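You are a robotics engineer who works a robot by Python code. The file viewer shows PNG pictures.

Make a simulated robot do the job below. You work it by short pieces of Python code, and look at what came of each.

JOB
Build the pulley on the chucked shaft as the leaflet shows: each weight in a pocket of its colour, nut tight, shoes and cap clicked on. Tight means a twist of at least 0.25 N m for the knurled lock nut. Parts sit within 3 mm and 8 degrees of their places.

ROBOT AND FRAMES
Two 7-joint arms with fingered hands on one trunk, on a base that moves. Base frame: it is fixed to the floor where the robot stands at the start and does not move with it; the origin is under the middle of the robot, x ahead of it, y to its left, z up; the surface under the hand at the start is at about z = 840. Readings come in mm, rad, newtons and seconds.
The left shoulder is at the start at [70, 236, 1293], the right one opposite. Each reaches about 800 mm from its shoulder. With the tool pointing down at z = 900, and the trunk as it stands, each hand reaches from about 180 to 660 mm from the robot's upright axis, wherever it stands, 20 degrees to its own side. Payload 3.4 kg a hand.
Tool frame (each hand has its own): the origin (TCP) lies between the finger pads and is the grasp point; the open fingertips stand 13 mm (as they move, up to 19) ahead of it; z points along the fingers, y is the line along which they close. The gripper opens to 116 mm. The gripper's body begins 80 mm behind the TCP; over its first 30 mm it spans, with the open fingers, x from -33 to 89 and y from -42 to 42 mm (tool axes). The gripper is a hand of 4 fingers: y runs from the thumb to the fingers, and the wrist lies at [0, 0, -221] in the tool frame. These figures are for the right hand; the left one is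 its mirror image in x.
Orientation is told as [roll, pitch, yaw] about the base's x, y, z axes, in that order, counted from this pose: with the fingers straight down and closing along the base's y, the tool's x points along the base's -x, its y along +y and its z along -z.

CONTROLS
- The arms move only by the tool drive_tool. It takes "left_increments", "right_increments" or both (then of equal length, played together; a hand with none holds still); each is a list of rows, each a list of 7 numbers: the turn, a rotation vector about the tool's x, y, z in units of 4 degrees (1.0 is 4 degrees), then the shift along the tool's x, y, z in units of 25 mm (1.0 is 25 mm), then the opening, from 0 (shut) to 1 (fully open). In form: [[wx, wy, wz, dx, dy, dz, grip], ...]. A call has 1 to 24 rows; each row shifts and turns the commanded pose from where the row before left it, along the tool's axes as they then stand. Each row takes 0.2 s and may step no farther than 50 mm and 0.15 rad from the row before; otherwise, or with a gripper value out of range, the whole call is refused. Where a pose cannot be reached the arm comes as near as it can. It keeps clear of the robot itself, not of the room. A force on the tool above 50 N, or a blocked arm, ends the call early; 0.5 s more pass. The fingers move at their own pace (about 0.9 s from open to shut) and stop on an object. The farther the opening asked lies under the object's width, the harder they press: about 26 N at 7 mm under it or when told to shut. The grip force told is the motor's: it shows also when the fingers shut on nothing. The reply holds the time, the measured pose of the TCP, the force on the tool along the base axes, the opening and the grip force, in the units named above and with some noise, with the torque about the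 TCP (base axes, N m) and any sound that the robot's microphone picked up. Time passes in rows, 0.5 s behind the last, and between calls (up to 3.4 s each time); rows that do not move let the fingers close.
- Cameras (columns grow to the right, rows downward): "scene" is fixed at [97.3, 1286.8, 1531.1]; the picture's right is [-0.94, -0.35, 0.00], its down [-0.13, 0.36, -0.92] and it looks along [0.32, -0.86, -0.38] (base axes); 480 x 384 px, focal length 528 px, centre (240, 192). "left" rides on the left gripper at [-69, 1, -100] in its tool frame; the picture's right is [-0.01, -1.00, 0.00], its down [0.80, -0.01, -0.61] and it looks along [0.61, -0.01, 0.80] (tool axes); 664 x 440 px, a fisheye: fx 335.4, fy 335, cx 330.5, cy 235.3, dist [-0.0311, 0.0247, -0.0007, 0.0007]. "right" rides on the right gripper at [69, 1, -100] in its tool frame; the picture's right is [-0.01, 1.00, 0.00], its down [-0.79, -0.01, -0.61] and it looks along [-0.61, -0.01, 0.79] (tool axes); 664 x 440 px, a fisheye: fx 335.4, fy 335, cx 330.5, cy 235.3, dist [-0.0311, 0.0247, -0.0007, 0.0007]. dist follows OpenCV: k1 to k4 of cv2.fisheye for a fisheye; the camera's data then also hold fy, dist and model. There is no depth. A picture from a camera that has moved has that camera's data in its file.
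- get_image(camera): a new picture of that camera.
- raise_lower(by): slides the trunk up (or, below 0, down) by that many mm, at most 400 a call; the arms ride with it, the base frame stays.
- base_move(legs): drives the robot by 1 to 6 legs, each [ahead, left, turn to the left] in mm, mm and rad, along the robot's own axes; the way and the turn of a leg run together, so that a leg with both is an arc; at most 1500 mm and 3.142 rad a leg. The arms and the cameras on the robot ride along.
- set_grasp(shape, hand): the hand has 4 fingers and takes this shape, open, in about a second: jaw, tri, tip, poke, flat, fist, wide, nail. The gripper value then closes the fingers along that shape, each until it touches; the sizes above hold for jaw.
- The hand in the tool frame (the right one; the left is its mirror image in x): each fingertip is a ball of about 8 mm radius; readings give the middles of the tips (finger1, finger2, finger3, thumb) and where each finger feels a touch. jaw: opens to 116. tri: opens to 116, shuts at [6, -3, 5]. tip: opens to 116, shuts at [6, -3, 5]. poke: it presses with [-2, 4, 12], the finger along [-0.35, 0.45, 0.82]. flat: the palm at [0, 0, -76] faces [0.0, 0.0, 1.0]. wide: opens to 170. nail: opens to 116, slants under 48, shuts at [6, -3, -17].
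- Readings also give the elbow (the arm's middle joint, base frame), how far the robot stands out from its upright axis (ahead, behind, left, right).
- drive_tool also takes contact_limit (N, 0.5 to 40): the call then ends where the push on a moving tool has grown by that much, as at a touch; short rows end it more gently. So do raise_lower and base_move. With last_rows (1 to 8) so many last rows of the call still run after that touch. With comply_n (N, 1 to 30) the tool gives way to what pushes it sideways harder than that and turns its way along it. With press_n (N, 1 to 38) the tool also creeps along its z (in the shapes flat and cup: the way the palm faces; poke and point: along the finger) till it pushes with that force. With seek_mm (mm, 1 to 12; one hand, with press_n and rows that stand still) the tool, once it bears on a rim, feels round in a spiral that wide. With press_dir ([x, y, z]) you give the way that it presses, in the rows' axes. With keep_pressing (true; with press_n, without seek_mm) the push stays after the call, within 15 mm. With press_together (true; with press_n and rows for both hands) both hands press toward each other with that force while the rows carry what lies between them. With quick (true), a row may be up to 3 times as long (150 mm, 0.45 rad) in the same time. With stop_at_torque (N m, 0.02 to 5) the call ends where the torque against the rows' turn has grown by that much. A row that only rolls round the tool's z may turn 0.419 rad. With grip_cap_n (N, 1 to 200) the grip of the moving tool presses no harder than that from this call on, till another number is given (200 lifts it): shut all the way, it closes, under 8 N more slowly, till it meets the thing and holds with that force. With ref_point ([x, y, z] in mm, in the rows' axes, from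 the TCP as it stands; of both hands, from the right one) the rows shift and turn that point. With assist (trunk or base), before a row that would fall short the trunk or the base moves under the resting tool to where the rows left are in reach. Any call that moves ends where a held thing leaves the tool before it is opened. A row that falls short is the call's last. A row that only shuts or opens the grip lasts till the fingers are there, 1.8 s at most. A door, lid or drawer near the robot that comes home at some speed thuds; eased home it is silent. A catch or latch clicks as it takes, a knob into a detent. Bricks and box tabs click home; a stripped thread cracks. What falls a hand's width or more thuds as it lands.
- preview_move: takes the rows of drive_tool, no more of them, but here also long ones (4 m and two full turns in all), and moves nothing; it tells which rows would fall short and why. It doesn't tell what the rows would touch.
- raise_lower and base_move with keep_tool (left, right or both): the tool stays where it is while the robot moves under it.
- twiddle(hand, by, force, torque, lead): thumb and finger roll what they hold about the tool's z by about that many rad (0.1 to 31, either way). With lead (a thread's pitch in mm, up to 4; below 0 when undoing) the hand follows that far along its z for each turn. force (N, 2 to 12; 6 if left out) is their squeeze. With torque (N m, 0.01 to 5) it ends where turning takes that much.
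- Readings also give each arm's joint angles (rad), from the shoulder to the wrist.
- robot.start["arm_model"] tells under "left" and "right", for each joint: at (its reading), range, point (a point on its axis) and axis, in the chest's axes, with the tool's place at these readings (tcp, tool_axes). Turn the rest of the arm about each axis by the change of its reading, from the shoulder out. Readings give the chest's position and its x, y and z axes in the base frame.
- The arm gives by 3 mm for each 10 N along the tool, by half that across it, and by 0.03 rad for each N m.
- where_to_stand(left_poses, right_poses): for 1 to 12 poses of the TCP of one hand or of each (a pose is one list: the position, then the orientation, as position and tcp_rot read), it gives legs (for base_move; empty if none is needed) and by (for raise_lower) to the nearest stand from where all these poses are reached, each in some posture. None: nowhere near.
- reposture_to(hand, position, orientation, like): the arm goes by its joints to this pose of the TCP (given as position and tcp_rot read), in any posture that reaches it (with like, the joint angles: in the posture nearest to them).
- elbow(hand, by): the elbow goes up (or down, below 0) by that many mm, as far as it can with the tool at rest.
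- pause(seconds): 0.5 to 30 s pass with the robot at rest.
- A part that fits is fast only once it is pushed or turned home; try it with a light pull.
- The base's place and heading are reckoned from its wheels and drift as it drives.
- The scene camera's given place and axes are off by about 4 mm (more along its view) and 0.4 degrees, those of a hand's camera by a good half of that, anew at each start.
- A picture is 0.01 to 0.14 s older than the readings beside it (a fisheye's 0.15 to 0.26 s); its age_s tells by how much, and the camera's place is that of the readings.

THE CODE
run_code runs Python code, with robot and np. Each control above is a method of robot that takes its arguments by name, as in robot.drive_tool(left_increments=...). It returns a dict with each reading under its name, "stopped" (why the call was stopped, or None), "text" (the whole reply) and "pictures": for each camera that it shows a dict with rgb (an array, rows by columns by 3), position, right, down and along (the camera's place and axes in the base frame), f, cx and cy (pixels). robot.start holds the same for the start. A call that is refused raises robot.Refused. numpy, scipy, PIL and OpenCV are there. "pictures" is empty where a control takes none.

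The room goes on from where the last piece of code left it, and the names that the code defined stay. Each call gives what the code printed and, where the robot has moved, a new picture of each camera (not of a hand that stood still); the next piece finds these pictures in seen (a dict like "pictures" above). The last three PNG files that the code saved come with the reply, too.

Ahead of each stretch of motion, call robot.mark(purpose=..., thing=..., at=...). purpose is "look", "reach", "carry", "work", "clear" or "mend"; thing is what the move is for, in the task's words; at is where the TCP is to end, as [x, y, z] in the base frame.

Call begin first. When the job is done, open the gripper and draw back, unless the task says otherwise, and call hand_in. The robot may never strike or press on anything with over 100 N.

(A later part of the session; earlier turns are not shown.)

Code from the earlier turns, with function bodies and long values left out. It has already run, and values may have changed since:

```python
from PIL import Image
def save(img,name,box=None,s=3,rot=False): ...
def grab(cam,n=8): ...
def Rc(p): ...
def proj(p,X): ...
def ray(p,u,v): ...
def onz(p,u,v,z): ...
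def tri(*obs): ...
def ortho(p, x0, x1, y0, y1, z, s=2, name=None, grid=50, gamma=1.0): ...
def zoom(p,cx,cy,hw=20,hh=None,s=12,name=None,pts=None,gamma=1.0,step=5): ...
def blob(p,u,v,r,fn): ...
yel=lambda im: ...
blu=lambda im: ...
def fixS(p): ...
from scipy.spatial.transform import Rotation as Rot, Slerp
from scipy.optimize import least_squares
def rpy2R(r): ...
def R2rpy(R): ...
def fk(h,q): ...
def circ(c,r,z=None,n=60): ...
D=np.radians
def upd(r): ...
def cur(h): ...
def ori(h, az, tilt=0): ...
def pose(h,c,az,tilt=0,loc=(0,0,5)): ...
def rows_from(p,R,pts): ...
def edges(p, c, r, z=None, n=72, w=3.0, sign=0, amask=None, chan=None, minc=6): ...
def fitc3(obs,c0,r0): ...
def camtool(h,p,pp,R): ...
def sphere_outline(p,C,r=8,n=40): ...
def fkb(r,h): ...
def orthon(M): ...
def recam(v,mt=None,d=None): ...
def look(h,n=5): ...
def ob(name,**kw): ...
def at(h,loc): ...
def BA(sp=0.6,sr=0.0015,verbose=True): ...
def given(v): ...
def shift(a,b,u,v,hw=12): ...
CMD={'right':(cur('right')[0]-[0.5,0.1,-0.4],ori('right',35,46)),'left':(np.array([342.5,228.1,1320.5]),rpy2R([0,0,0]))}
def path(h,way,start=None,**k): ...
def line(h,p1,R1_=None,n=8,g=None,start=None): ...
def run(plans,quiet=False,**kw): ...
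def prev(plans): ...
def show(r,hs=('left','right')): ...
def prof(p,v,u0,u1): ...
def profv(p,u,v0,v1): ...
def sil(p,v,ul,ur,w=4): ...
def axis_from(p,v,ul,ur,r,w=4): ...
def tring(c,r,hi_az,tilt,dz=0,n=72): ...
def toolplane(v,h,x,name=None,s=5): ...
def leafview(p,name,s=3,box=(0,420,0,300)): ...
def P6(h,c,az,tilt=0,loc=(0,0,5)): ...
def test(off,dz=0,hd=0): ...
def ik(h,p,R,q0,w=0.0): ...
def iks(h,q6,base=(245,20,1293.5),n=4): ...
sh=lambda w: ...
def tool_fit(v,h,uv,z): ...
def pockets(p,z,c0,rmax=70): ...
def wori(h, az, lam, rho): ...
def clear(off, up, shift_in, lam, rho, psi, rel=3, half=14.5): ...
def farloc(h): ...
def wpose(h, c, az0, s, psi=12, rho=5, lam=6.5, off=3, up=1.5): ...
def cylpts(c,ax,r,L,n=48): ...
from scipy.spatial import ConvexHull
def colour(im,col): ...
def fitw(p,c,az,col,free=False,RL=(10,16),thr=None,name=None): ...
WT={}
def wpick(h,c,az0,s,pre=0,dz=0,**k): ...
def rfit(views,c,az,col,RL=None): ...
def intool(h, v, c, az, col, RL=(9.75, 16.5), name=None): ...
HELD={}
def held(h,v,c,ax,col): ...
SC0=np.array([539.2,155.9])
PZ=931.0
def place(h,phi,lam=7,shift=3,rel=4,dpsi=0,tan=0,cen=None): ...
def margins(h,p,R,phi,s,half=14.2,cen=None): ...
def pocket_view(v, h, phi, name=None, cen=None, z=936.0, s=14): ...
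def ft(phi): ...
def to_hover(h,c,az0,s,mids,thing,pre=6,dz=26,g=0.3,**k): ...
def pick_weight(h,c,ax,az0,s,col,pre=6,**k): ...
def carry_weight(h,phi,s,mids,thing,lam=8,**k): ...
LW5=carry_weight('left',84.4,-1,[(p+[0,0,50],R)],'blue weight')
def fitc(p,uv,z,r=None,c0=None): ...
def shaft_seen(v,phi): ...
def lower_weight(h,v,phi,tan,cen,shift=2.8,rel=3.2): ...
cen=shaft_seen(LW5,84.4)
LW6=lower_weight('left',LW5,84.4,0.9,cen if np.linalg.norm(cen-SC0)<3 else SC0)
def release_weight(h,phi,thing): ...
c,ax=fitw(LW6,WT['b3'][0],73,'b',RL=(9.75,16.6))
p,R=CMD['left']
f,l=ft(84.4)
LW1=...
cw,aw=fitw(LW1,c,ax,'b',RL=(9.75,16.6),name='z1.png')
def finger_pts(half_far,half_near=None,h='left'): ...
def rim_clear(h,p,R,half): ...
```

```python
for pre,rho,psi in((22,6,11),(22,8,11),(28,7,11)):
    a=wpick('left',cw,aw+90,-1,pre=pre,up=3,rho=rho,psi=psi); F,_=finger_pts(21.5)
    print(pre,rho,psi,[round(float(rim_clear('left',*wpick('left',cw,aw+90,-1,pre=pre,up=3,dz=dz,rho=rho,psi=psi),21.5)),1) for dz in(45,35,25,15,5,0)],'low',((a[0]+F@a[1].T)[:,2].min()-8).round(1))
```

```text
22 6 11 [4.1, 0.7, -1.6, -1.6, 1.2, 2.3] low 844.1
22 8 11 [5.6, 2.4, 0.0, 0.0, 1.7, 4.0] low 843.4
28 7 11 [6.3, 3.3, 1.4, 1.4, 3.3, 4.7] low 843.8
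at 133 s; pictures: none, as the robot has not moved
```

```python
K=dict(rho=8,psi=11); fa=np.array([np.cos(D(aw+90)),np.sin(D(aw+90)),0]); la=np.array([-fa[1],fa[0],0])
def slant(dz):
    p,R=wpick('left',cw,aw+90,-1,pre=28,up=3,dz=dz,**K); return p+fa*min(dz,30)*0.8-la*min(dz,20)*0.1,R
print([round(float(rim_clear('left',*slant(dz),21.5)),1) for dz in(45,35,25,15,10,5,0)])
e=cur('left')[0]-CMD['left'][0]
way=[(slant(38)[0]-e,slant(38)[1],0.24),(slant(20)[0]-e,slant(20)[1],0.24),(slant(8)[0]-e,slant(8)[1],0.24)]
pts=path('left',way,step=11,astep=0.11,blend=3); print([round(float(rim_clear('left',x[0]+e,x[1],21.5)),1) for x in pts])
r=run({'left':pts},quiet=True)
r=run({'left':line('left',slant(0)[0]-e,n=3)},contact_limit=3)
v=look('left',4); c2,ax2=fitw(v,cw,aw,'b',RL=(9.75,16.6)); d=wpick('left',c2,aw+90,-1,pre=28,up=3,**K)[0]-cur('left')[0]; print('left to go',d.round(1))
```

```text
[17.7, 16.8, 13.8, 9.1, 6.7, 5.6, 5.5]
[5.5, 7.3, 10.4, 14.8, 15.5, 12.5, 9.4, 6.9, 6.1]
left pos [568.2, 274.5, 867.2] rot [-0.043, -0.588, -0.63] F [-1.5, -0.3, -0.3] M [0.01, 0.02, 0.01] w 27.3 gf 0.2
   tips [[-19.0, 20.8, 5.4], [19.8, 21.6, 4.7], [18.9, -21.8, 5.5], [-17.8, -22.2, 3.7]] q [-0.187, 0.86, -0.777, 1.824, -2.775, 0.49, -1.339] elbow [286.6, 528.0, 1217.1]
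    {'stopped': None, 'clock': 136.5, "left joints allow a turn about the tool's z of": [1.745, -3.316], 'robot x, y, heading': [231.1, 100.4, -0.003], 'chest position': [233.4, 98.8, 1411.9]}
   err left [0.  1.  2.5] [ 0.001  0.004 -0.   ]
weight [561.55 280.12] axis 67.2 [] res 0.4
left to go [ 0.5 -0.4 -0.6]
at 137 s; pictures: scene, left
```

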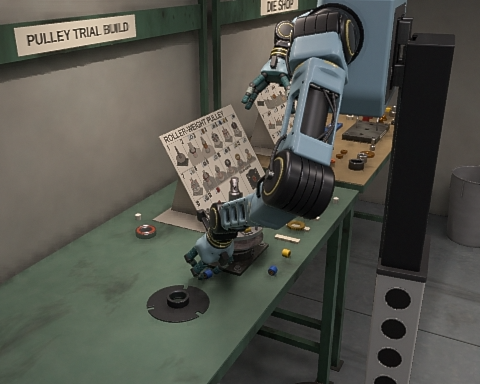

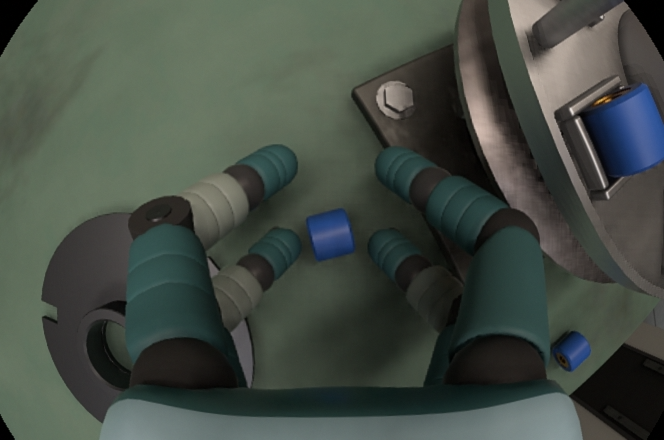

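```python
p,R=CMD['left']
r=run({'left':[(p,R,0.0)]*2},grip_cap_n=7)
LW4=look('left',6); held('left',LW4,c2,ax2-5,'b'); zoom(LW4,333,235,70,55,6,'z2.png',gamma=0.7,step=10);
def viaR(h,phi,rad,z,R):
    c=np.array([*(SC0+rad*np.array([np.cos(D(phi)),np.sin(D(phi))])),z]); return c-R@HELD[h][0],R
hov=place('left',324.4,lam=8,dpsi=-2,shift=-1,rel=26)
Rm=Slerp([0,1],Rot.from_matrix([R,hov[1]]))
mids=[(p+fa*10-la*3+[0,0,22],R),viaR('left',78,132,985,Rm(0.6).as_matrix()),viaR('left',45,105,1000,hov[1]),viaR('left',5,95,998,hov[1])]
prev({'left':[(*m,0) for m in mids+[hov,place('left',324.4,lam=8,dpsi=-2)]]})
```

```text
left pos [568.2, 274.3, 867.2] rot [-0.043, -0.592, -0.631] F [0.2, -0.3, -0.6] M [0.02, 0.01, -0.04] w 4.9 gf 7.0
   tips [[-19.4, 5.3, 4.4], [19.3, 15.5, 4.2], [19.1, -14.2, 5.0], [-19.8, -5.9, 4.1]] q [-0.187, 0.859, -0.777, 1.822, -2.775, 0.49, -1.339] elbow [286.6, 528.0, 1217.1]
    {'stopped': None, 'clock': 138.1, 'left_mean force': [-0.17, -0.1, -0.04], 'left_touch': [None, [17.8, 9.1, 5.5], [19.0, -8.0, 3.7], None], 'right_mean force': [-0.14, 0.09, 0.14], "left joints allow a turn about the tool's z of": [1.745, -3.316], 'robot x, y, heading': [231.1, 100.4, -0.003], 'chest position': [233.3, 98.8, 1411.9]}
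   err left [0.  0.8 2.5] [-0.001  0.001 -0.001]
weight [559.71 280.41] axis 63.8 [] res 0.37
in tool [17.72  0.25  7.6 ] [ 0.144  0.98  -0.139]
every row is in reach
left fingertips at the last pose, as now bent (base frame): [[607.0, 108.0, 955.0], [588.0, 141.0, 948.0], [567.0, 121.0, 951.0], [598.0, 100.0, 957.0]]
at 138 s; pictures: scene, left, z2.png
```

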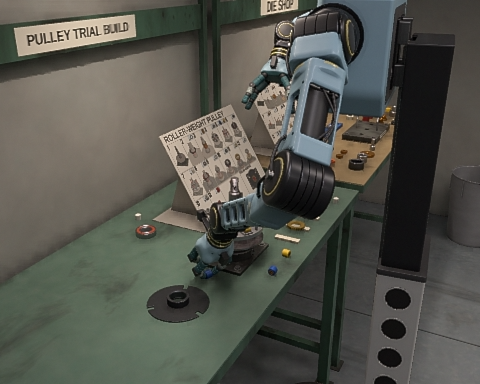

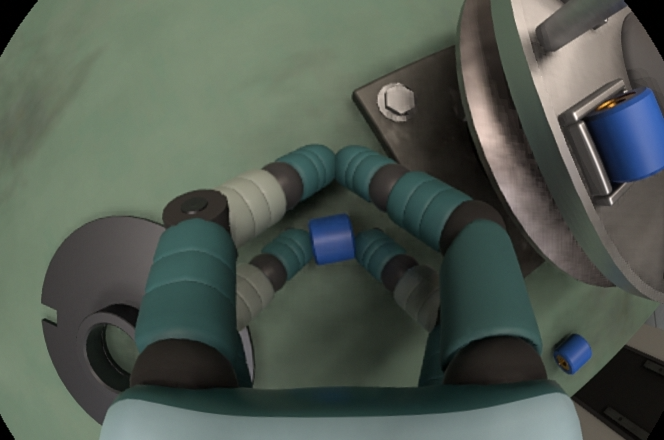

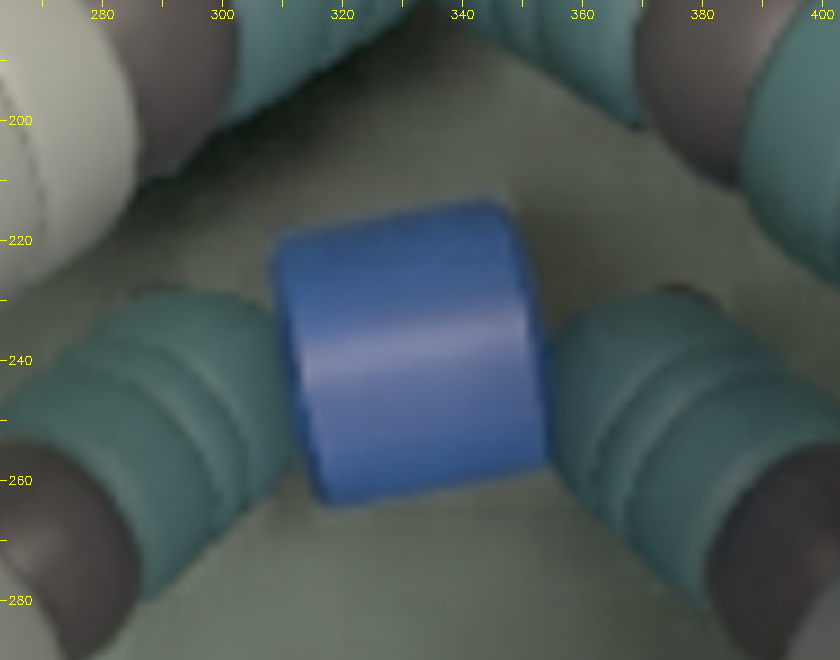

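```python
LBL,LBR,LTR=np.array([652.6,72.9,843]),np.array([605.8,-341,843]),np.array([750.5,-357,1108])
LEX=(LBR-LBL)/np.linalg.norm(LBR-LBL); LEY=(LTR-LBR); LEY=LEY-LEX*(LEY@LEX); LH_=np.linalg.norm(LEY); LEY/=LH_; LEN=np.cross(LEX,LEY); LWD=np.linalg.norm(LBR-LBL)
def leafdist(P):
    q=P-LBL; a=q@LEX; b=q@LEY; n=q@LEN
    return np.sqrt((a-np.clip(a,0,LWD))**2+(b-np.clip(b,0,LH_))**2+n**2)
def handpts(h,half):
    F,rad=finger_pts(half,h=h); sx=1 if h=='right' else -1
    g=lambda xs,ys,zs:np.array([[sx*x,y,z] for x in xs for y in ys for z in zs],float)
    B=np.vstack([g((-32,-16,0,16,32),(-42,-28,-14,0,14,28,42),(-78,-95,-110,-125)),g((50,70,89),(-24,0,24),(-82,-100,-122))])
    Wr=np.array([[0,0,z] for z in(-140,-170,-200,-221)],float)
    return np.vstack([F,B,Wr]),np.r_[rad,np.zeros(len(B)),np.full(len(Wr),50)]
def cyl(P,c,r,z0,z1): return np.hypot(np.clip(np.hypot(*(P[:,:2]-c).T)-r,0,None),np.clip(np.maximum(z0-P[:,2],P[:,2]-z1),0,None))
OBST=[('shaft',SC0,10,900,1058),('shaft2',SC0,15,900,1021),('sheaves',SC0,72.8,886,936),('wts',SC0,60,930,951)]+[('pin',SC0+58.7*np.array([np.cos(D(a)),np.sin(D(a))]),3,930,965) for a in(54.4,174.4,294.4)]
def check(h,pts,skip=()):
    best={}
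    for i,(p,R,g) in enumerate(pts):
        P,rad=handpts(h,max(8+g*58,14.5)); P=p+P@R.T
        ds=[(n,(cyl(P,c,r_,z0,z1)-rad).min()) for n,c,r_,z0,z1 in OBST if n not in skip]+[('leaflet',(leafdist(P)-rad).min()),('table',(P[:,2]-rad).min()-841)]
        for n,d in ds:
            if n not in best or d<best[n][0]: best[n]=(round(float(d),1),i)
    print('clear',len(pts),best); return min(v[0] for k,v in best.items() if k!='table')
def carry_weight(h,phi,s,mids,thing,lam=8,**k):
    p,R=CMD[h]; hov=place(h,phi,lam=lam,dpsi=2*s,shift=-1,rel=26); f,l=ft(phi)
    print(margins(h,*place(h,phi,lam=lam,dpsi=2*s,shift=3.2),phi,s))
    way=list(mids)+[(hov[0]-25*f+[0,0,24],hov[1]),(hov[0]-4*f+[0,0,12],hov[1]),hov]
    pts=path(h,way,step=30,blend=15)
    if check(h,pts)<3: raise Exception('tight')
    robot.mark(purpose='carry',thing=thing,at=list(place(h,phi)[0]))
    r=run({h:pts})
    v=look(h,6); pocket_view(v,h,phi,'z1.png'); return v,shaft_seen(v,phi)
LW5,cen=carry_weight('left',324.4,-1,mids,'blue weight')
```

```text
pin 3.1 palm 2.6 tip-low 7.0
clear 15 {'shaft': (13.0, 14), 'shaft2': (19.6, 14), 'sheaves': (9.0, 0), 'wts': (8.7, 14), 'pin': (6.4, 14), 'leaflet': (83.7, 11), 'table': (14.6, 0)}
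left pos [594.6, 115.2, 980.9] rot [-0.121, -0.155, -0.801] F [0.0, 0.4, -0.3] M [-0.03, 0.02, 0.01] w 4.8 gf 7.0
   tips [[-19.4, 5.3, 4.4], [19.3, 15.5, 4.2], [19.1, -14.2, 5.0], [-19.8, -5.9, 4.1]] q [0.443, 0.4, -1.047, 1.836, -2.482, 1.52, -1.307] elbow [429.1, 418.1, 1180.5]
    {'stopped': None, 'clock': 141.7, 'left_touch': [None, [17.6, 9.8, 4.4], [19.0, -7.7, 3.6], None], "left joints allow a turn about the tool's z of": [2.094, -4.538], 'robot x, y, heading': [231.1, 100.4, -0.003], 'chest position': [234.6, 98.8, 1410.8]}
   err left [2.1 0.3 3.8] [0.    0.005 0.001]
roller: tan -1.42 inward -2.55 rel 29.88 yaw -1.9 tilt 0.2
shaft (array([539.11, 156.22,  18.  ]), np.float64(0.17), 24) tan -0.21 inward 0.26
shaft (array([539.13, 156.89,  22.  ]), np.float64(0.23), 30) tan -0.76 inward 0.63
at 142 s; pictures: scene, left, z1.png
```

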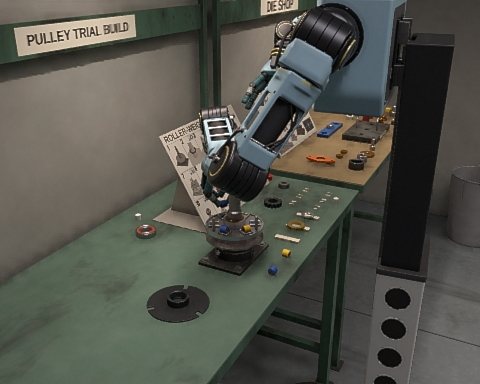

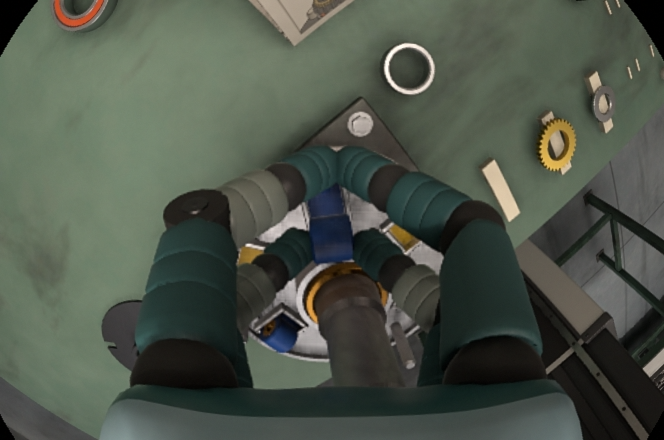

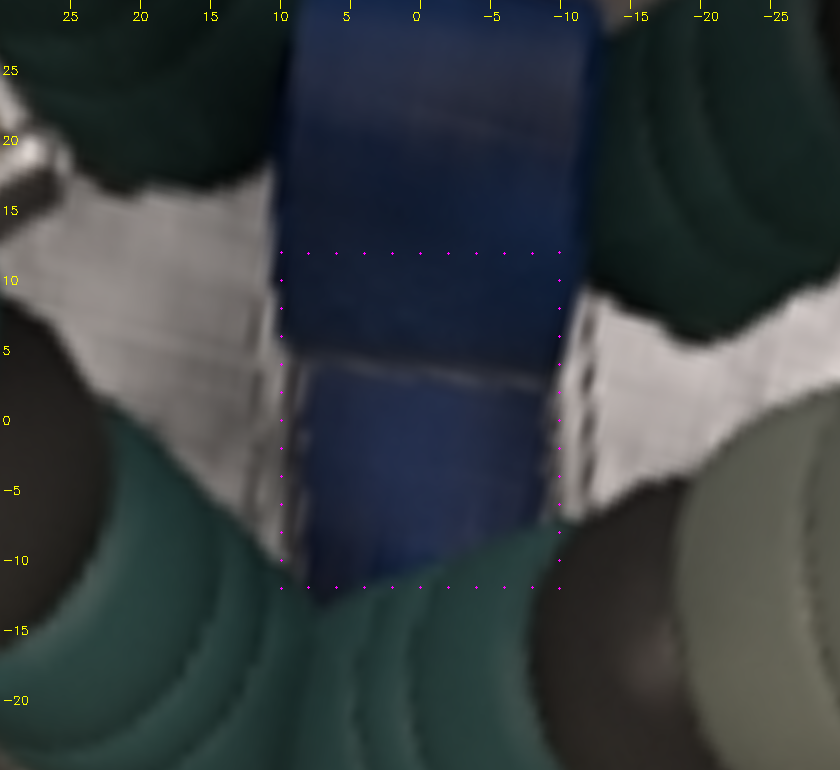

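```python
def heldview(h,v,s=8):
    p,R=v['tcp']; c=p+R@HELD[h][0]; a=R@HELD[h][1]; P=proj(v,cylpts(c,a,9.75,16.3,120)); u=proj(v,c)
    return zoom(v,u[0],u[1],45,45,s,pts=P[ConvexHull(P).vertices],gamma=0.5,step=10)
Image.fromarray(np.hstack([heldview('left',LW4),heldview('left',LW5)])).save('z2.png')
```

```text
at 142 s; pictures: z2.png
```

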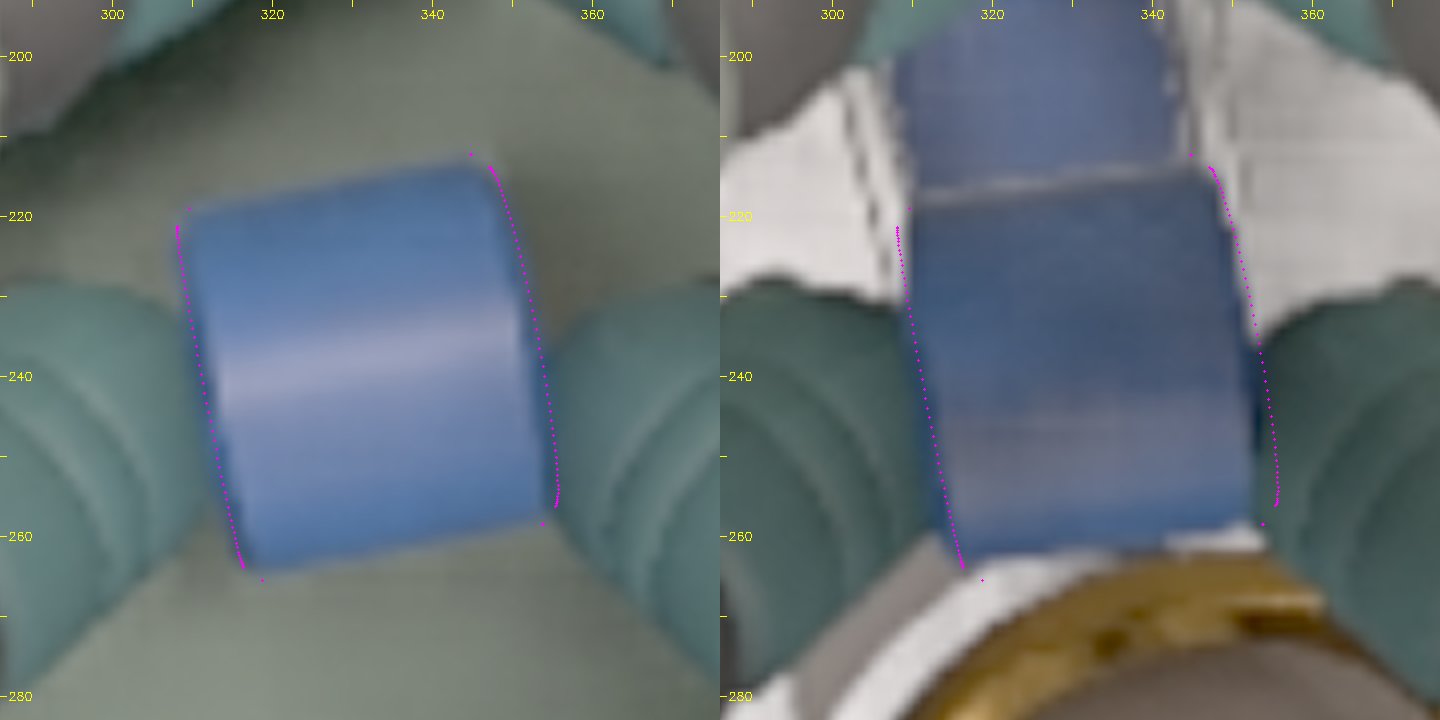

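```python
def lower_weight(h,v,phi,tan,cen,shift=2.8,rel=3.2,Rn=None):
    f,l=ft(phi); p,R=v['tcp']; cr=p+R@HELD[h][0]-(np.array([*SC0,0])-50*f)
    d=(tan-cr@l)*l+((cen-SC0)@f[:2]+shift-cr@f)*f; dz=PZ+9.8+rel-cr[2]; print('move',d.round(1),round(dz,1))
    p,R=CMD[h]; Rn=R if Rn is None else Rn; p=p+R@HELD[h][0]-Rn@HELD[h][0]; p1=p+d+[0,0,-9]
    pts=line(h,p1,Rn,n=2); pts+=line(h,p+d+[0,0,dz],n=7,start=pts[-1][:2])
    r=run({h:pts},contact_limit=2)
    v=look(h,6); pocket_view(v,h,phi,'z1.png'); return v
a=np.array([0.075,0.994,-0.08]); HELD['left']=(HELD['left'][0]+[0,0.2,0],a/np.linalg.norm(a))
pl=place('left',324.4,lam=8,dpsi=-1.5,shift=3); print(margins('left',*pl,324.4,-1))
LW6=lower_weight('left',LW5,324.4,-0.3,cen,Rn=pl[1])
```

```text
pin 0.1 palm 4.9 tip-low 7.7
move [-5.5  2.3  0. ] -26.7
left pos [588.4, 119.4, 955.5] rot [-0.071, -0.147, -0.723] F [0.4, -0.5, 0.6] M [0.03, 0.0, 0.02] w 5.1 gf 7.3
   tips [[-19.4, 5.3, 4.4], [19.3, 15.5, 4.2], [19.1, -14.2, 5.0], [-19.8, -5.9, 4.1]] q [0.41, 0.393, -1.091, 1.805, -2.585, 1.48, -1.208] elbow [416.4, 419.2, 1174.1]
    {'stopped': "stopped in row 9 (left hand): the force on the tool changed by as much as was asked; the commanded pose now lies on the row's line, as far along as the tool got", 'clock': 144.2, 'left_touch': [None, [18.1, 8.8, 4.8], [18.8, -7.3, 4.7], None], "left joints allow a turn about the tool's z of": [2.618, -4.363], 'robot x, y, heading': [231.1, 100.4, -0.003], 'chest position': [234.7, 98.9, 1410.8]}
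   err left [0.7 1.5 0. ] [-0.002 -0.     0.   ]
roller: tan -0.54 inward 5.08 rel 4.57 yaw -1.5 tilt 0.1
at 144 s; pictures: scene, left, z1.png
```

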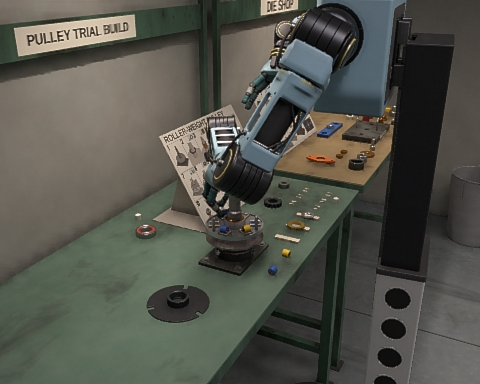

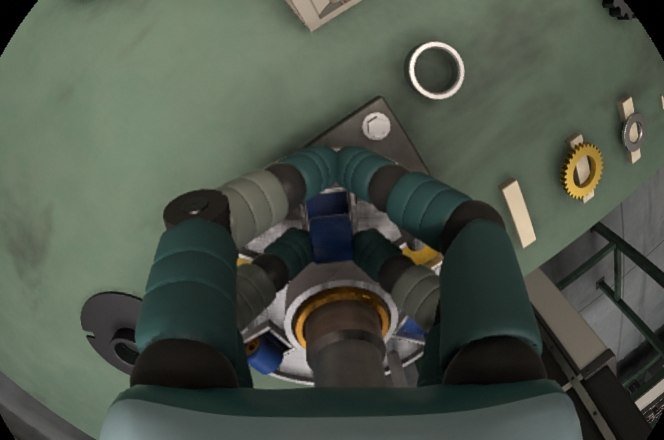

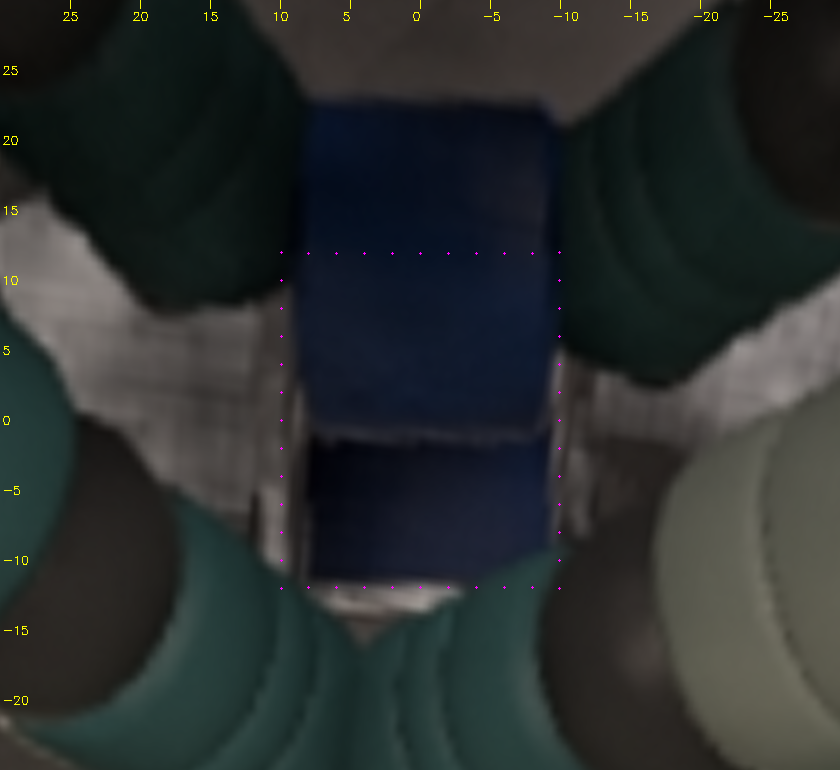

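```python
h='left'; f,l=ft(324.4); p,R=CMD[h]
robot.mark(purpose='carry',thing='blue weight',at=list(p-2*f+[0,0,-1.2]))
r=run({h:line(h,p-2*f+[0,0,-1.2],n=2)},contact_limit=2)
v=look(h,6); pocket_view(v,h,324.4,'z1.png')
```

```text
left pos [589.9, 118.7, 954.2] rot [-0.071, -0.147, -0.723] F [-0.4, -0.6, 0.5] M [-0.03, 0.0, 0.01] w 5.1 gf 7.1
   tips [[-19.4, 5.3, 4.4], [19.3, 15.5, 4.2], [19.1, -14.2, 5.0], [-19.8, -5.9, 4.1]] q [0.414, 0.387, -1.091, 1.794, -2.585, 1.477, -1.211] elbow [421.1, 417.5, 1176.0]
    {'stopped': None, 'clock': 145.3, 'left_touch': [None, [17.5, 9.3, 4.9], [19.3, -7.7, 3.8], None], "left joints allow a turn about the tool's z of": [2.618, -4.363], 'robot x, y, heading': [231.1, 100.4, -0.003], 'chest position': [234.5, 98.9, 1410.8]}
   err left [ 0.6  2.  -0.1] [-0.002 -0.     0.   ]
roller: tan -0.84 inward 3.46 rel 3.27 yaw -1.5 tilt 0.1
at 145 s; pictures: scene, z1.png
```

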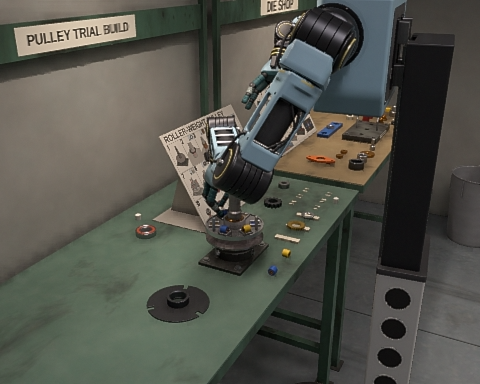

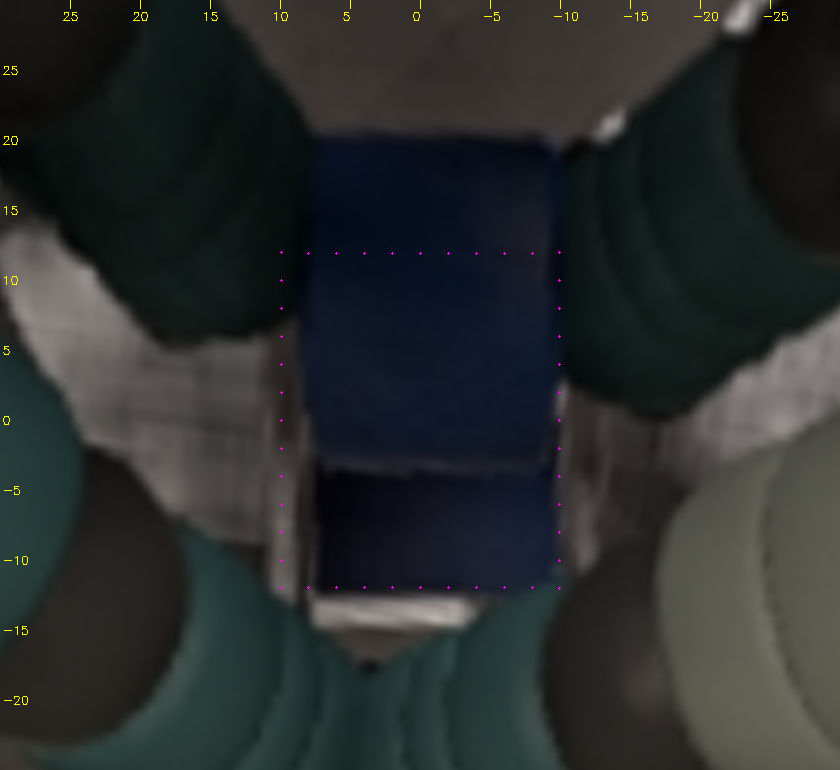

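```python
v=release_weight('left',324.4,'blue weight')
```

```text
None [0.4, -0.4, -0.6] None
at 147 s; pictures: scene, left, z2.png
```

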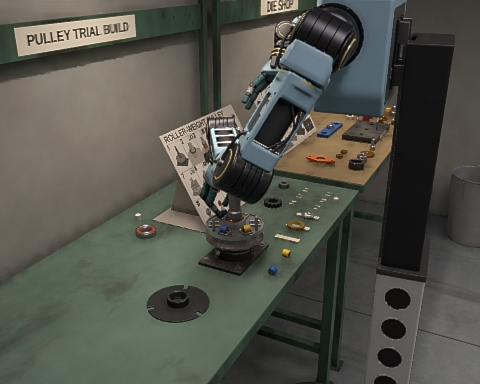

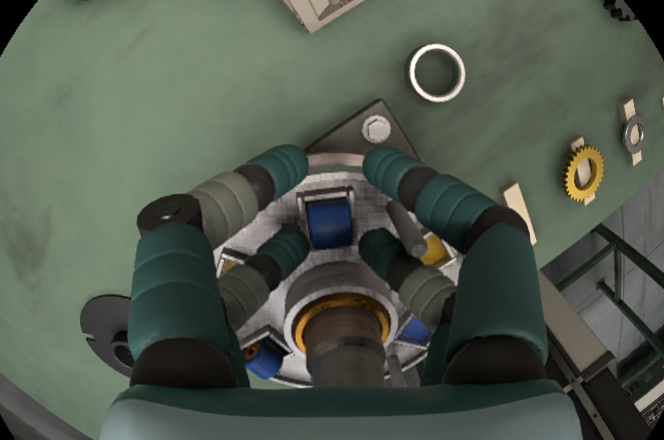

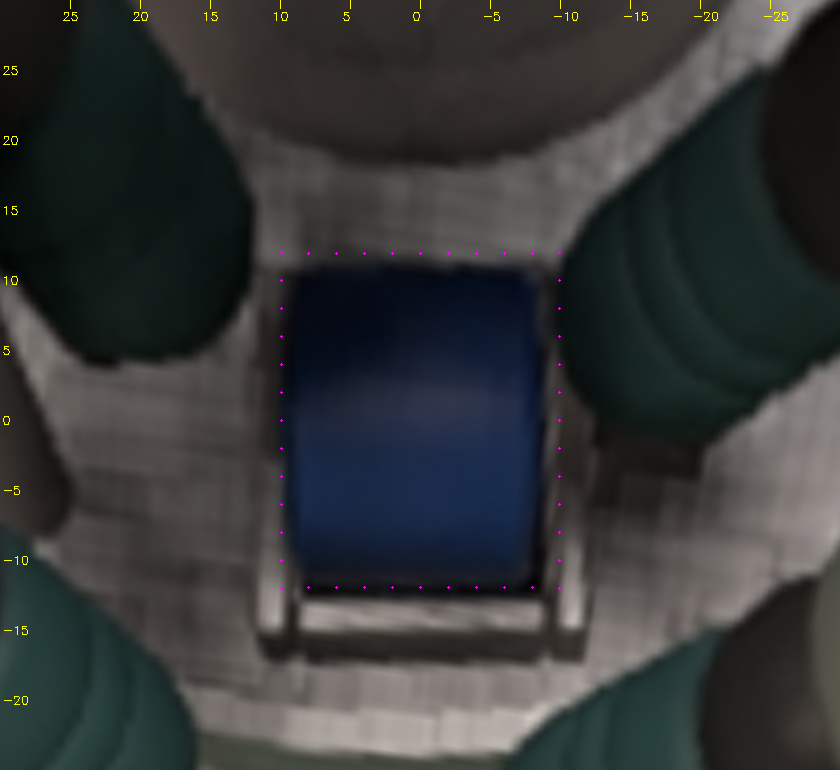

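```python
h='left'; p,R=CMD[h]; f,l=ft(324.4)
def polar(phi,rad,z): return np.array([*(SC0+rad*np.array([np.cos(D(phi)),np.sin(D(phi))])),z])
c,ax=WT['y1']; az0=ax-90; s=1
a=wpick(h,c,az0,s,pre=6,dz=26,up=2)
mids=[(p+[0,0,18],R,0.17),(p-8*f+[0,0,42],R,0.17),(polar(280,85,1000),ori(h,120,3),0.3),(polar(235,115,990),ori(h,100,0),0.3),(a[0]+[0,0,55],a[1],0.3)]
pts=path(h,mids+[(*a,0.3)],step=35,blend=15)
print(a[0]); check(h,pts); check(h,pts[3:]); prev({h:pts})
```

```text
[412.8965315   99.07702243 887.1266683 ]
clear 13 {'shaft': (10.2, 0), 'shaft2': (21.3, 0), 'sheaves': (3.2, 11), 'wts': (3.8, 0), 'pin': (0.4, 0), 'leaflet': (95.3, 0), 'table': (27.7, 12)}
clear 10 {'shaft': (37.1, 2), 'shaft2': (32.4, 0), 'sheaves': (3.2, 8), 'wts': (16.0, 8), 'pin': (22.4, 1), 'leaflet': (114.9, 0), 'table': (27.7, 9)}
every row is in reach
left fingertips at the last pose, as now bent (base frame): [[432.0, 80.0, 887.0], [432.0, 118.0, 880.0], [396.0, 118.0, 877.0], [397.0, 80.0, 885.0]]
at 147 s; pictures: scene
```

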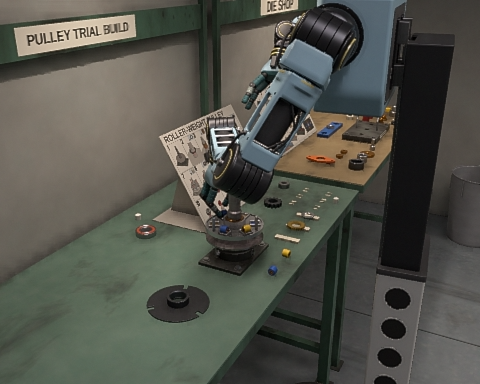

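```python
for dz in (60,40,26,13,0):
    for g in (0.3,0.24):
        a=wpick(h,c,az0,s,pre=6,dz=dz,up=2); check(h,[(*a,g)])
P,rad=handpts(h,25); a=wpick(h,c,az0,s,pre=6,dz=26,up=2); Q=a[0]+P@a[1].T; d=cyl(Q,SC0,72.8,886,936)-rad; i=d.argmin(); print(P[i],rad[i],Q[i],d[i])
```

```text
clear 1 {'shaft': (66.0, 0), 'shaft2': (61.0, 0), 'sheaves': (10.8, 0), 'wts': (16.1, 0), 'pin': (29.7, 0), 'leaflet': (217.6, 0), 'table': (61.7, 0)}
clear 1 {'shaft': (68.0, 0), 'shaft2': (63.0, 0), 'sheaves': (12.5, 0), 'wts': (18.1, 0), 'pin': (30.8, 0), 'leaflet': (219.4, 0), 'table': (62.0, 0)}
clear 1 {'shaft': (66.0, 0), 'shaft2': (61.0, 0), 'sheaves': (3.2, 0), 'wts': (16.0, 0), 'pin': (29.7, 0), 'leaflet': (208.1, 0), 'table': (41.7, 0)}
clear 1 {'shaft': (68.0, 0), 'shaft2': (63.0, 0), 'sheaves': (5.2, 0), 'wts': (18.0, 0), 'pin': (30.8, 0), 'leaflet': (209.9, 0), 'table': (42.0, 0)}
clear 1 {'shaft': (66.0, 0), 'shaft2': (61.0, 0), 'sheaves': (3.2, 0), 'wts': (18.1, 0), 'pin': (30.7, 0), 'leaflet': (202.2, 0), 'table': (27.7, 0)}
clear 1 {'shaft': (68.0, 0), 'shaft2': (63.0, 0), 'sheaves': (5.2, 0), 'wts': (20.0, 0), 'pin': (30.7, 0), 'leaflet': (204.0, 0), 'table': (28.0, 0)}
clear 1 {'shaft': (66.0, 0), 'shaft2': (61.0, 0), 'sheaves': (3.2, 0), 'wts': (23.5, 0), 'pin': (30.3, 0), 'leaflet': (197.3, 0), 'table': (14.7, 0)}
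clear 1 {'shaft': (68.0, 0), 'shaft2': (63.0, 0), 'sheaves': (5.2, 0), 'wts': (25.0, 0), 'pin': (30.3, 0), 'leaflet': (199.2, 0), 'table': (15.0, 0)}
clear 1 {'shaft': (66.3, 0), 'shaft2': (61.3, 0), 'sheaves': (3.2, 0), 'wts': (29.2, 0), 'pin': (30.3, 0), 'leaflet': (193.2, 0), 'table': (1.7, 0)}
clear 1 {'shaft': (68.3, 0), 'shaft2': (63.3, 0), 'sheaves': (5.2, 0), 'wts': (29.3, 0), 'pin': (30.3, 0), 'leaflet': (195.2, 0), 'table': (2.0, 0)}
[ 19.   47.8 -34. ] 10.0 [458.73512574 124.86403968 919.30885312] 3.4428363583225803
at 147 s; pictures: none, as the robot has not moved
```

```python
a=wpick(h,c,az0,s,pre=6,dz=26,up=2); a=(a[0]+[-4,0,0],a[1])
mids=[(p+[0,0,18],R,0.17),(p-8*f+[0,0,42],R,0.17),(polar(280,85,1000),ori(h,120,3),0.24),(polar(235,120,990),ori(h,100,0),0.24),(a[0]+[-4,0,55],a[1],0.24)]
pts=path(h,mids+[(*a,0.24)],step=35,blend=15); check(h,pts[3:])
robot.mark(purpose='reach',thing='yellow weight',at=list(wpick(h,c,az0,s,pre=6,up=2)[0]))
r=run({h:pts}); v=look(h,6); c,ax=fitw(v,c,ax,'y',RL=(9.75,16.6),name='z1.png')
```

```text
clear 10 {'shaft': (37.4, 0), 'shaft2': (32.5, 0), 'sheaves': (8.9, 9), 'wts': (22.4, 8), 'pin': (21.8, 0), 'leaflet': (117.0, 0), 'table': (28.0, 9)}
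left pos [409.0, 101.7, 886.7] rot [0.062, -0.219, -1.587] F [0.7, 0.1, 0.0] M [-0.01, -0.01, 0.01] w 27.1 gf 0.0
   tips [[-19.0, 22.5, 4.8], [18.7, 22.1, 4.4], [18.8, -22.4, 4.9], [-18.1, -22.4, 4.3]] q [0.545, 0.49, -1.826, 1.95, -2.822, 1.159, -1.396] elbow [426.3, 439.9, 1192.0]
    {'stopped': None, 'clock': 149.8, "left joints allow a turn about the tool's z of": [2.443, -4.538], 'robot x, y, heading': [231.1, 100.4, -0.003], 'chest position': [234.5, 98.6, 1410.8]}
   err left [ 0.1  2.6 -0.4] [-0.003  0.005 -0.002]
weight [410.22 116.21] axis 166.4 [] res 0.23
at 150 s; pictures: scene, left, z1.png
```

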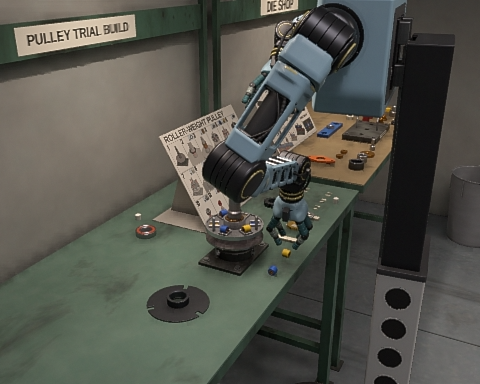

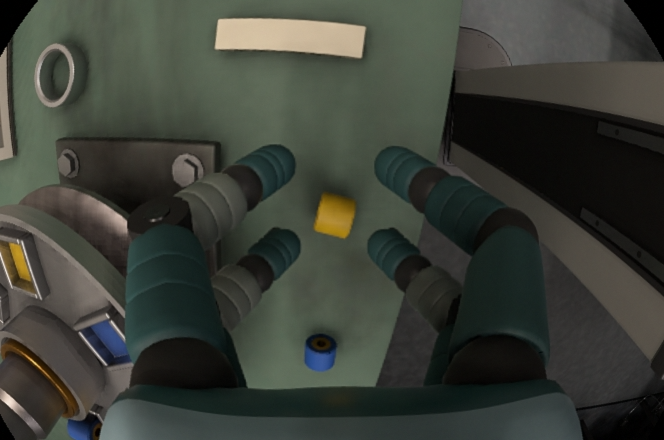

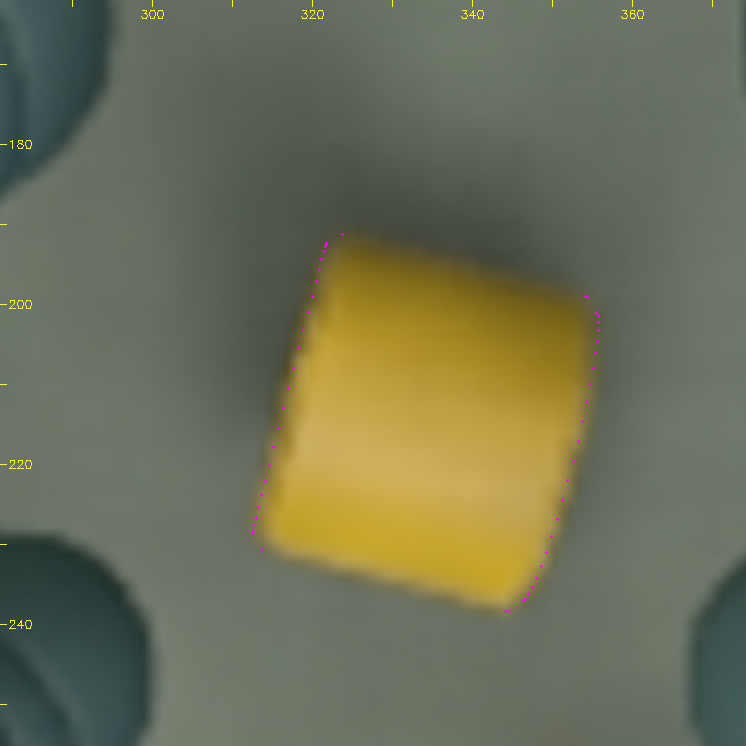

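```python
az0=ax-90
v=pick_weight(h,c,ax,az0,1,'y'); heldview(h,v).save('z1.png')
```

```text
weight [411.42 114.95] axis 166.4 [] res 0.27
stop None left to go [ 0.8  0.1 -0.1]
left pos [410.8, 100.5, 861.0] rot [0.061, -0.214, -1.597] F [-0.6, -0.4, 0.5] M [0.0, 0.0, 0.0] w 5.5 gf 6.6
   tips [[-19.2, 6.2, 3.3], [18.0, 16.3, 3.9], [18.7, -13.5, 3.3], [-19.2, -5.5, 3.0]] q [0.529, 0.461, -1.838, 1.848, -2.827, 1.089, -1.417] elbow [428.1, 432.0, 1187.5]
    {'stopped': None, 'clock': 153.4, 'left_mean force': [-0.17, 0.01, 0.0], 'left_touch': [None, [18.6, 9.5, 3.4], [18.1, -7.4, 4.9], None], 'right_mean force': [-0.05, -0.13, 0.07], "left joints allow a turn about the tool's z of": [2.443, -4.538], 'robot x, y, heading': [231.1, 100.4, -0.003], 'chest position': [234.7, 98.3, 1410.8]}
   err left [ 0.8  1.4 -0.6] [0.002 0.005 0.007]
weight [411.73 116.35] axis 172.7 [] res 0.38
in tool [17.63  0.12  6.42] [-0.098  0.992  0.082]
Traceback (most recent call last):
  File "code88", line 2, in <module>
    v=pick_weight(h,c,ax,az0,1,'y'); heldview(h,v).save('z1.png')
                                     ^^^^^^^^^^^^^^^^^^
AttributeError: 'numpy.ndarray' object has no attribute 'save'. Did you mean: 'ravel'?
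at 153 s; pictures: scene, left
```

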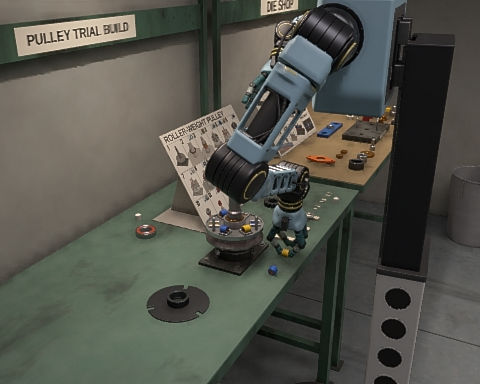

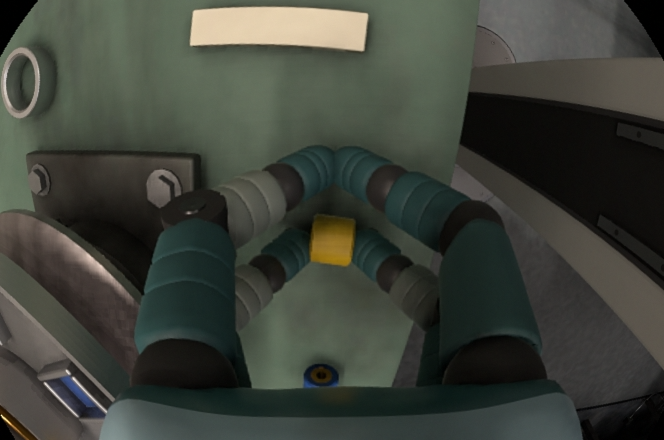

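```python
p,R=CMD[h]; hov=place(h,264.4,lam=8,dpsi=2,shift=-1,rel=26)
mids=[(p+[-3,0,25],R),(p+[-6,0,95],R),viaR(h,235,115,985,hov[1])]
v,cen=carry_weight(h,264.4,1,mids,'yellow weight'); save(heldview(h,v),'z2.png') if False else Image.fromarray(heldview(h,v)).save('z2.png')
```

```text
pin 1.1 palm 4.2 tip-low 6.5
clear 12 {'shaft': (13.7, 11), 'shaft2': (22.3, 11), 'sheaves': (13.5, 0), 'wts': (8.2, 11), 'pin': (5.2, 11), 'leaflet': (141.7, 11), 'table': (17.8, 0)}
left pos [535.5, 88.5, 976.5] rot [0.067, -0.148, -1.532] F [-0.2, -1.0, -0.7] M [0.0, 0.01, -0.01] w 5.5 gf 7.1
   tips [[-18.9, 5.6, 3.5], [18.0, 16.3, 3.9], [18.7, -13.5, 3.3], [-18.1, -4.9, 3.0]] q [0.749, 0.431, -1.539, 1.951, -2.445, 1.403, -1.58] elbow [480.5, 423.8, 1219.2]
    {'stopped': None, 'clock': 156.3, 'left_touch': [None, [18.7, 10.7, 3.8], [18.5, -6.7, 4.4], None], "left joints allow a turn about the tool's z of": [2.269, -5.061], 'robot x, y, heading': [231.1, 100.4, -0.003], 'chest position': [236.1, 97.2, 1410.5]}
   err left [ 1.2 -0.1  0.8] [-0.001  0.001  0.002]
roller: tan -1.20 inward -1.02 rel 26.77 yaw 2.1 tilt 0.0
shaft (array([538.86, 156.51,  18.  ]), np.float64(0.15), 27) tan 0.40 inward 0.57
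shaft (array([538.76, 155.5 ,  22.  ]), np.float64(0.31), 38) tan 0.40 inward -0.44
at 156 s; pictures: scene, left, z1.png, z2.png
```

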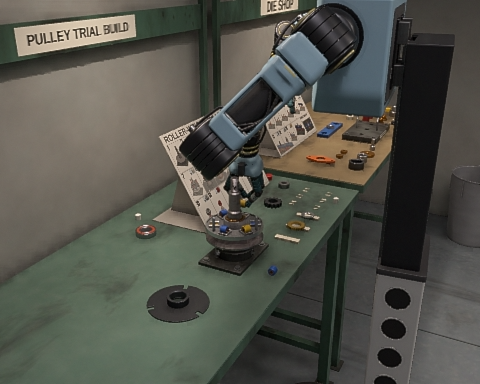

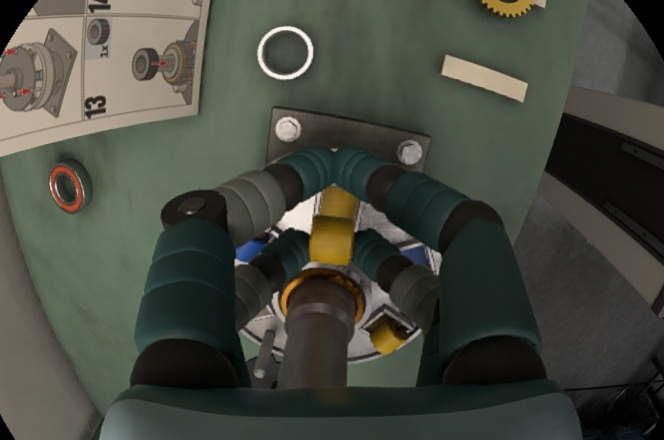

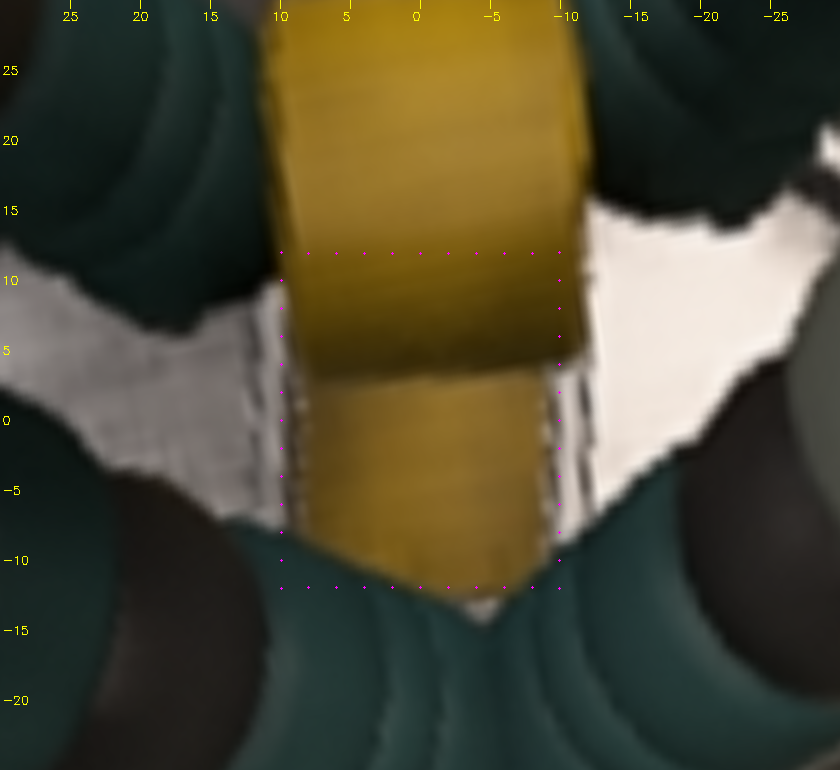

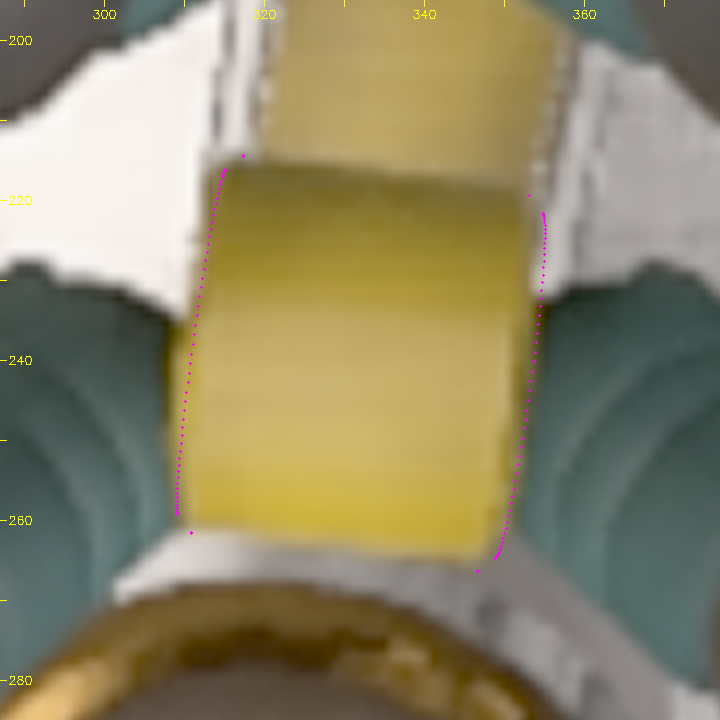

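```python
Rn=Rot.from_euler('z',D(-1.0)).as_matrix()@CMD[h][1]
v=lower_weight(h,v,264.4,0.35,cen,shift=2.5,rel=3.2,Rn=Rn)
```

```text
move [-1.2  3.7  0. ] -23.6
left pos [533.1, 92.2, 952.0] rot [0.067, -0.145, -1.553] F [0.7, -1.0, 0.3] M [0.01, -0.04, -0.01] w 5.5 gf 7.5
   tips [[-18.9, 5.6, 3.5], [18.0, 16.3, 3.9], [18.7, -13.5, 3.3], [-19.6, -4.5, 2.6]] q [0.728, 0.433, -1.571, 1.894, -2.471, 1.339, -1.611] elbow [476.5, 422.9, 1214.5]
    {'stopped': None, 'clock': 158.6, 'left_touch': [None, [18.6, 10.6, 3.8], [18.1, -6.2, 4.4], None], "left joints allow a turn about the tool's z of": [2.094, -5.061], 'robot x, y, heading': [231.1, 100.4, -0.003], 'chest position': [236.0, 97.3, 1410.5]}
   err left [ 0.3 -0.2 -0.1] [ 0.002  0.001 -0.001]
roller: tan 1.21 inward 2.48 rel 2.32 yaw 0.9 tilt 0.1
at 159 s; pictures: scene, left, z1.png
```

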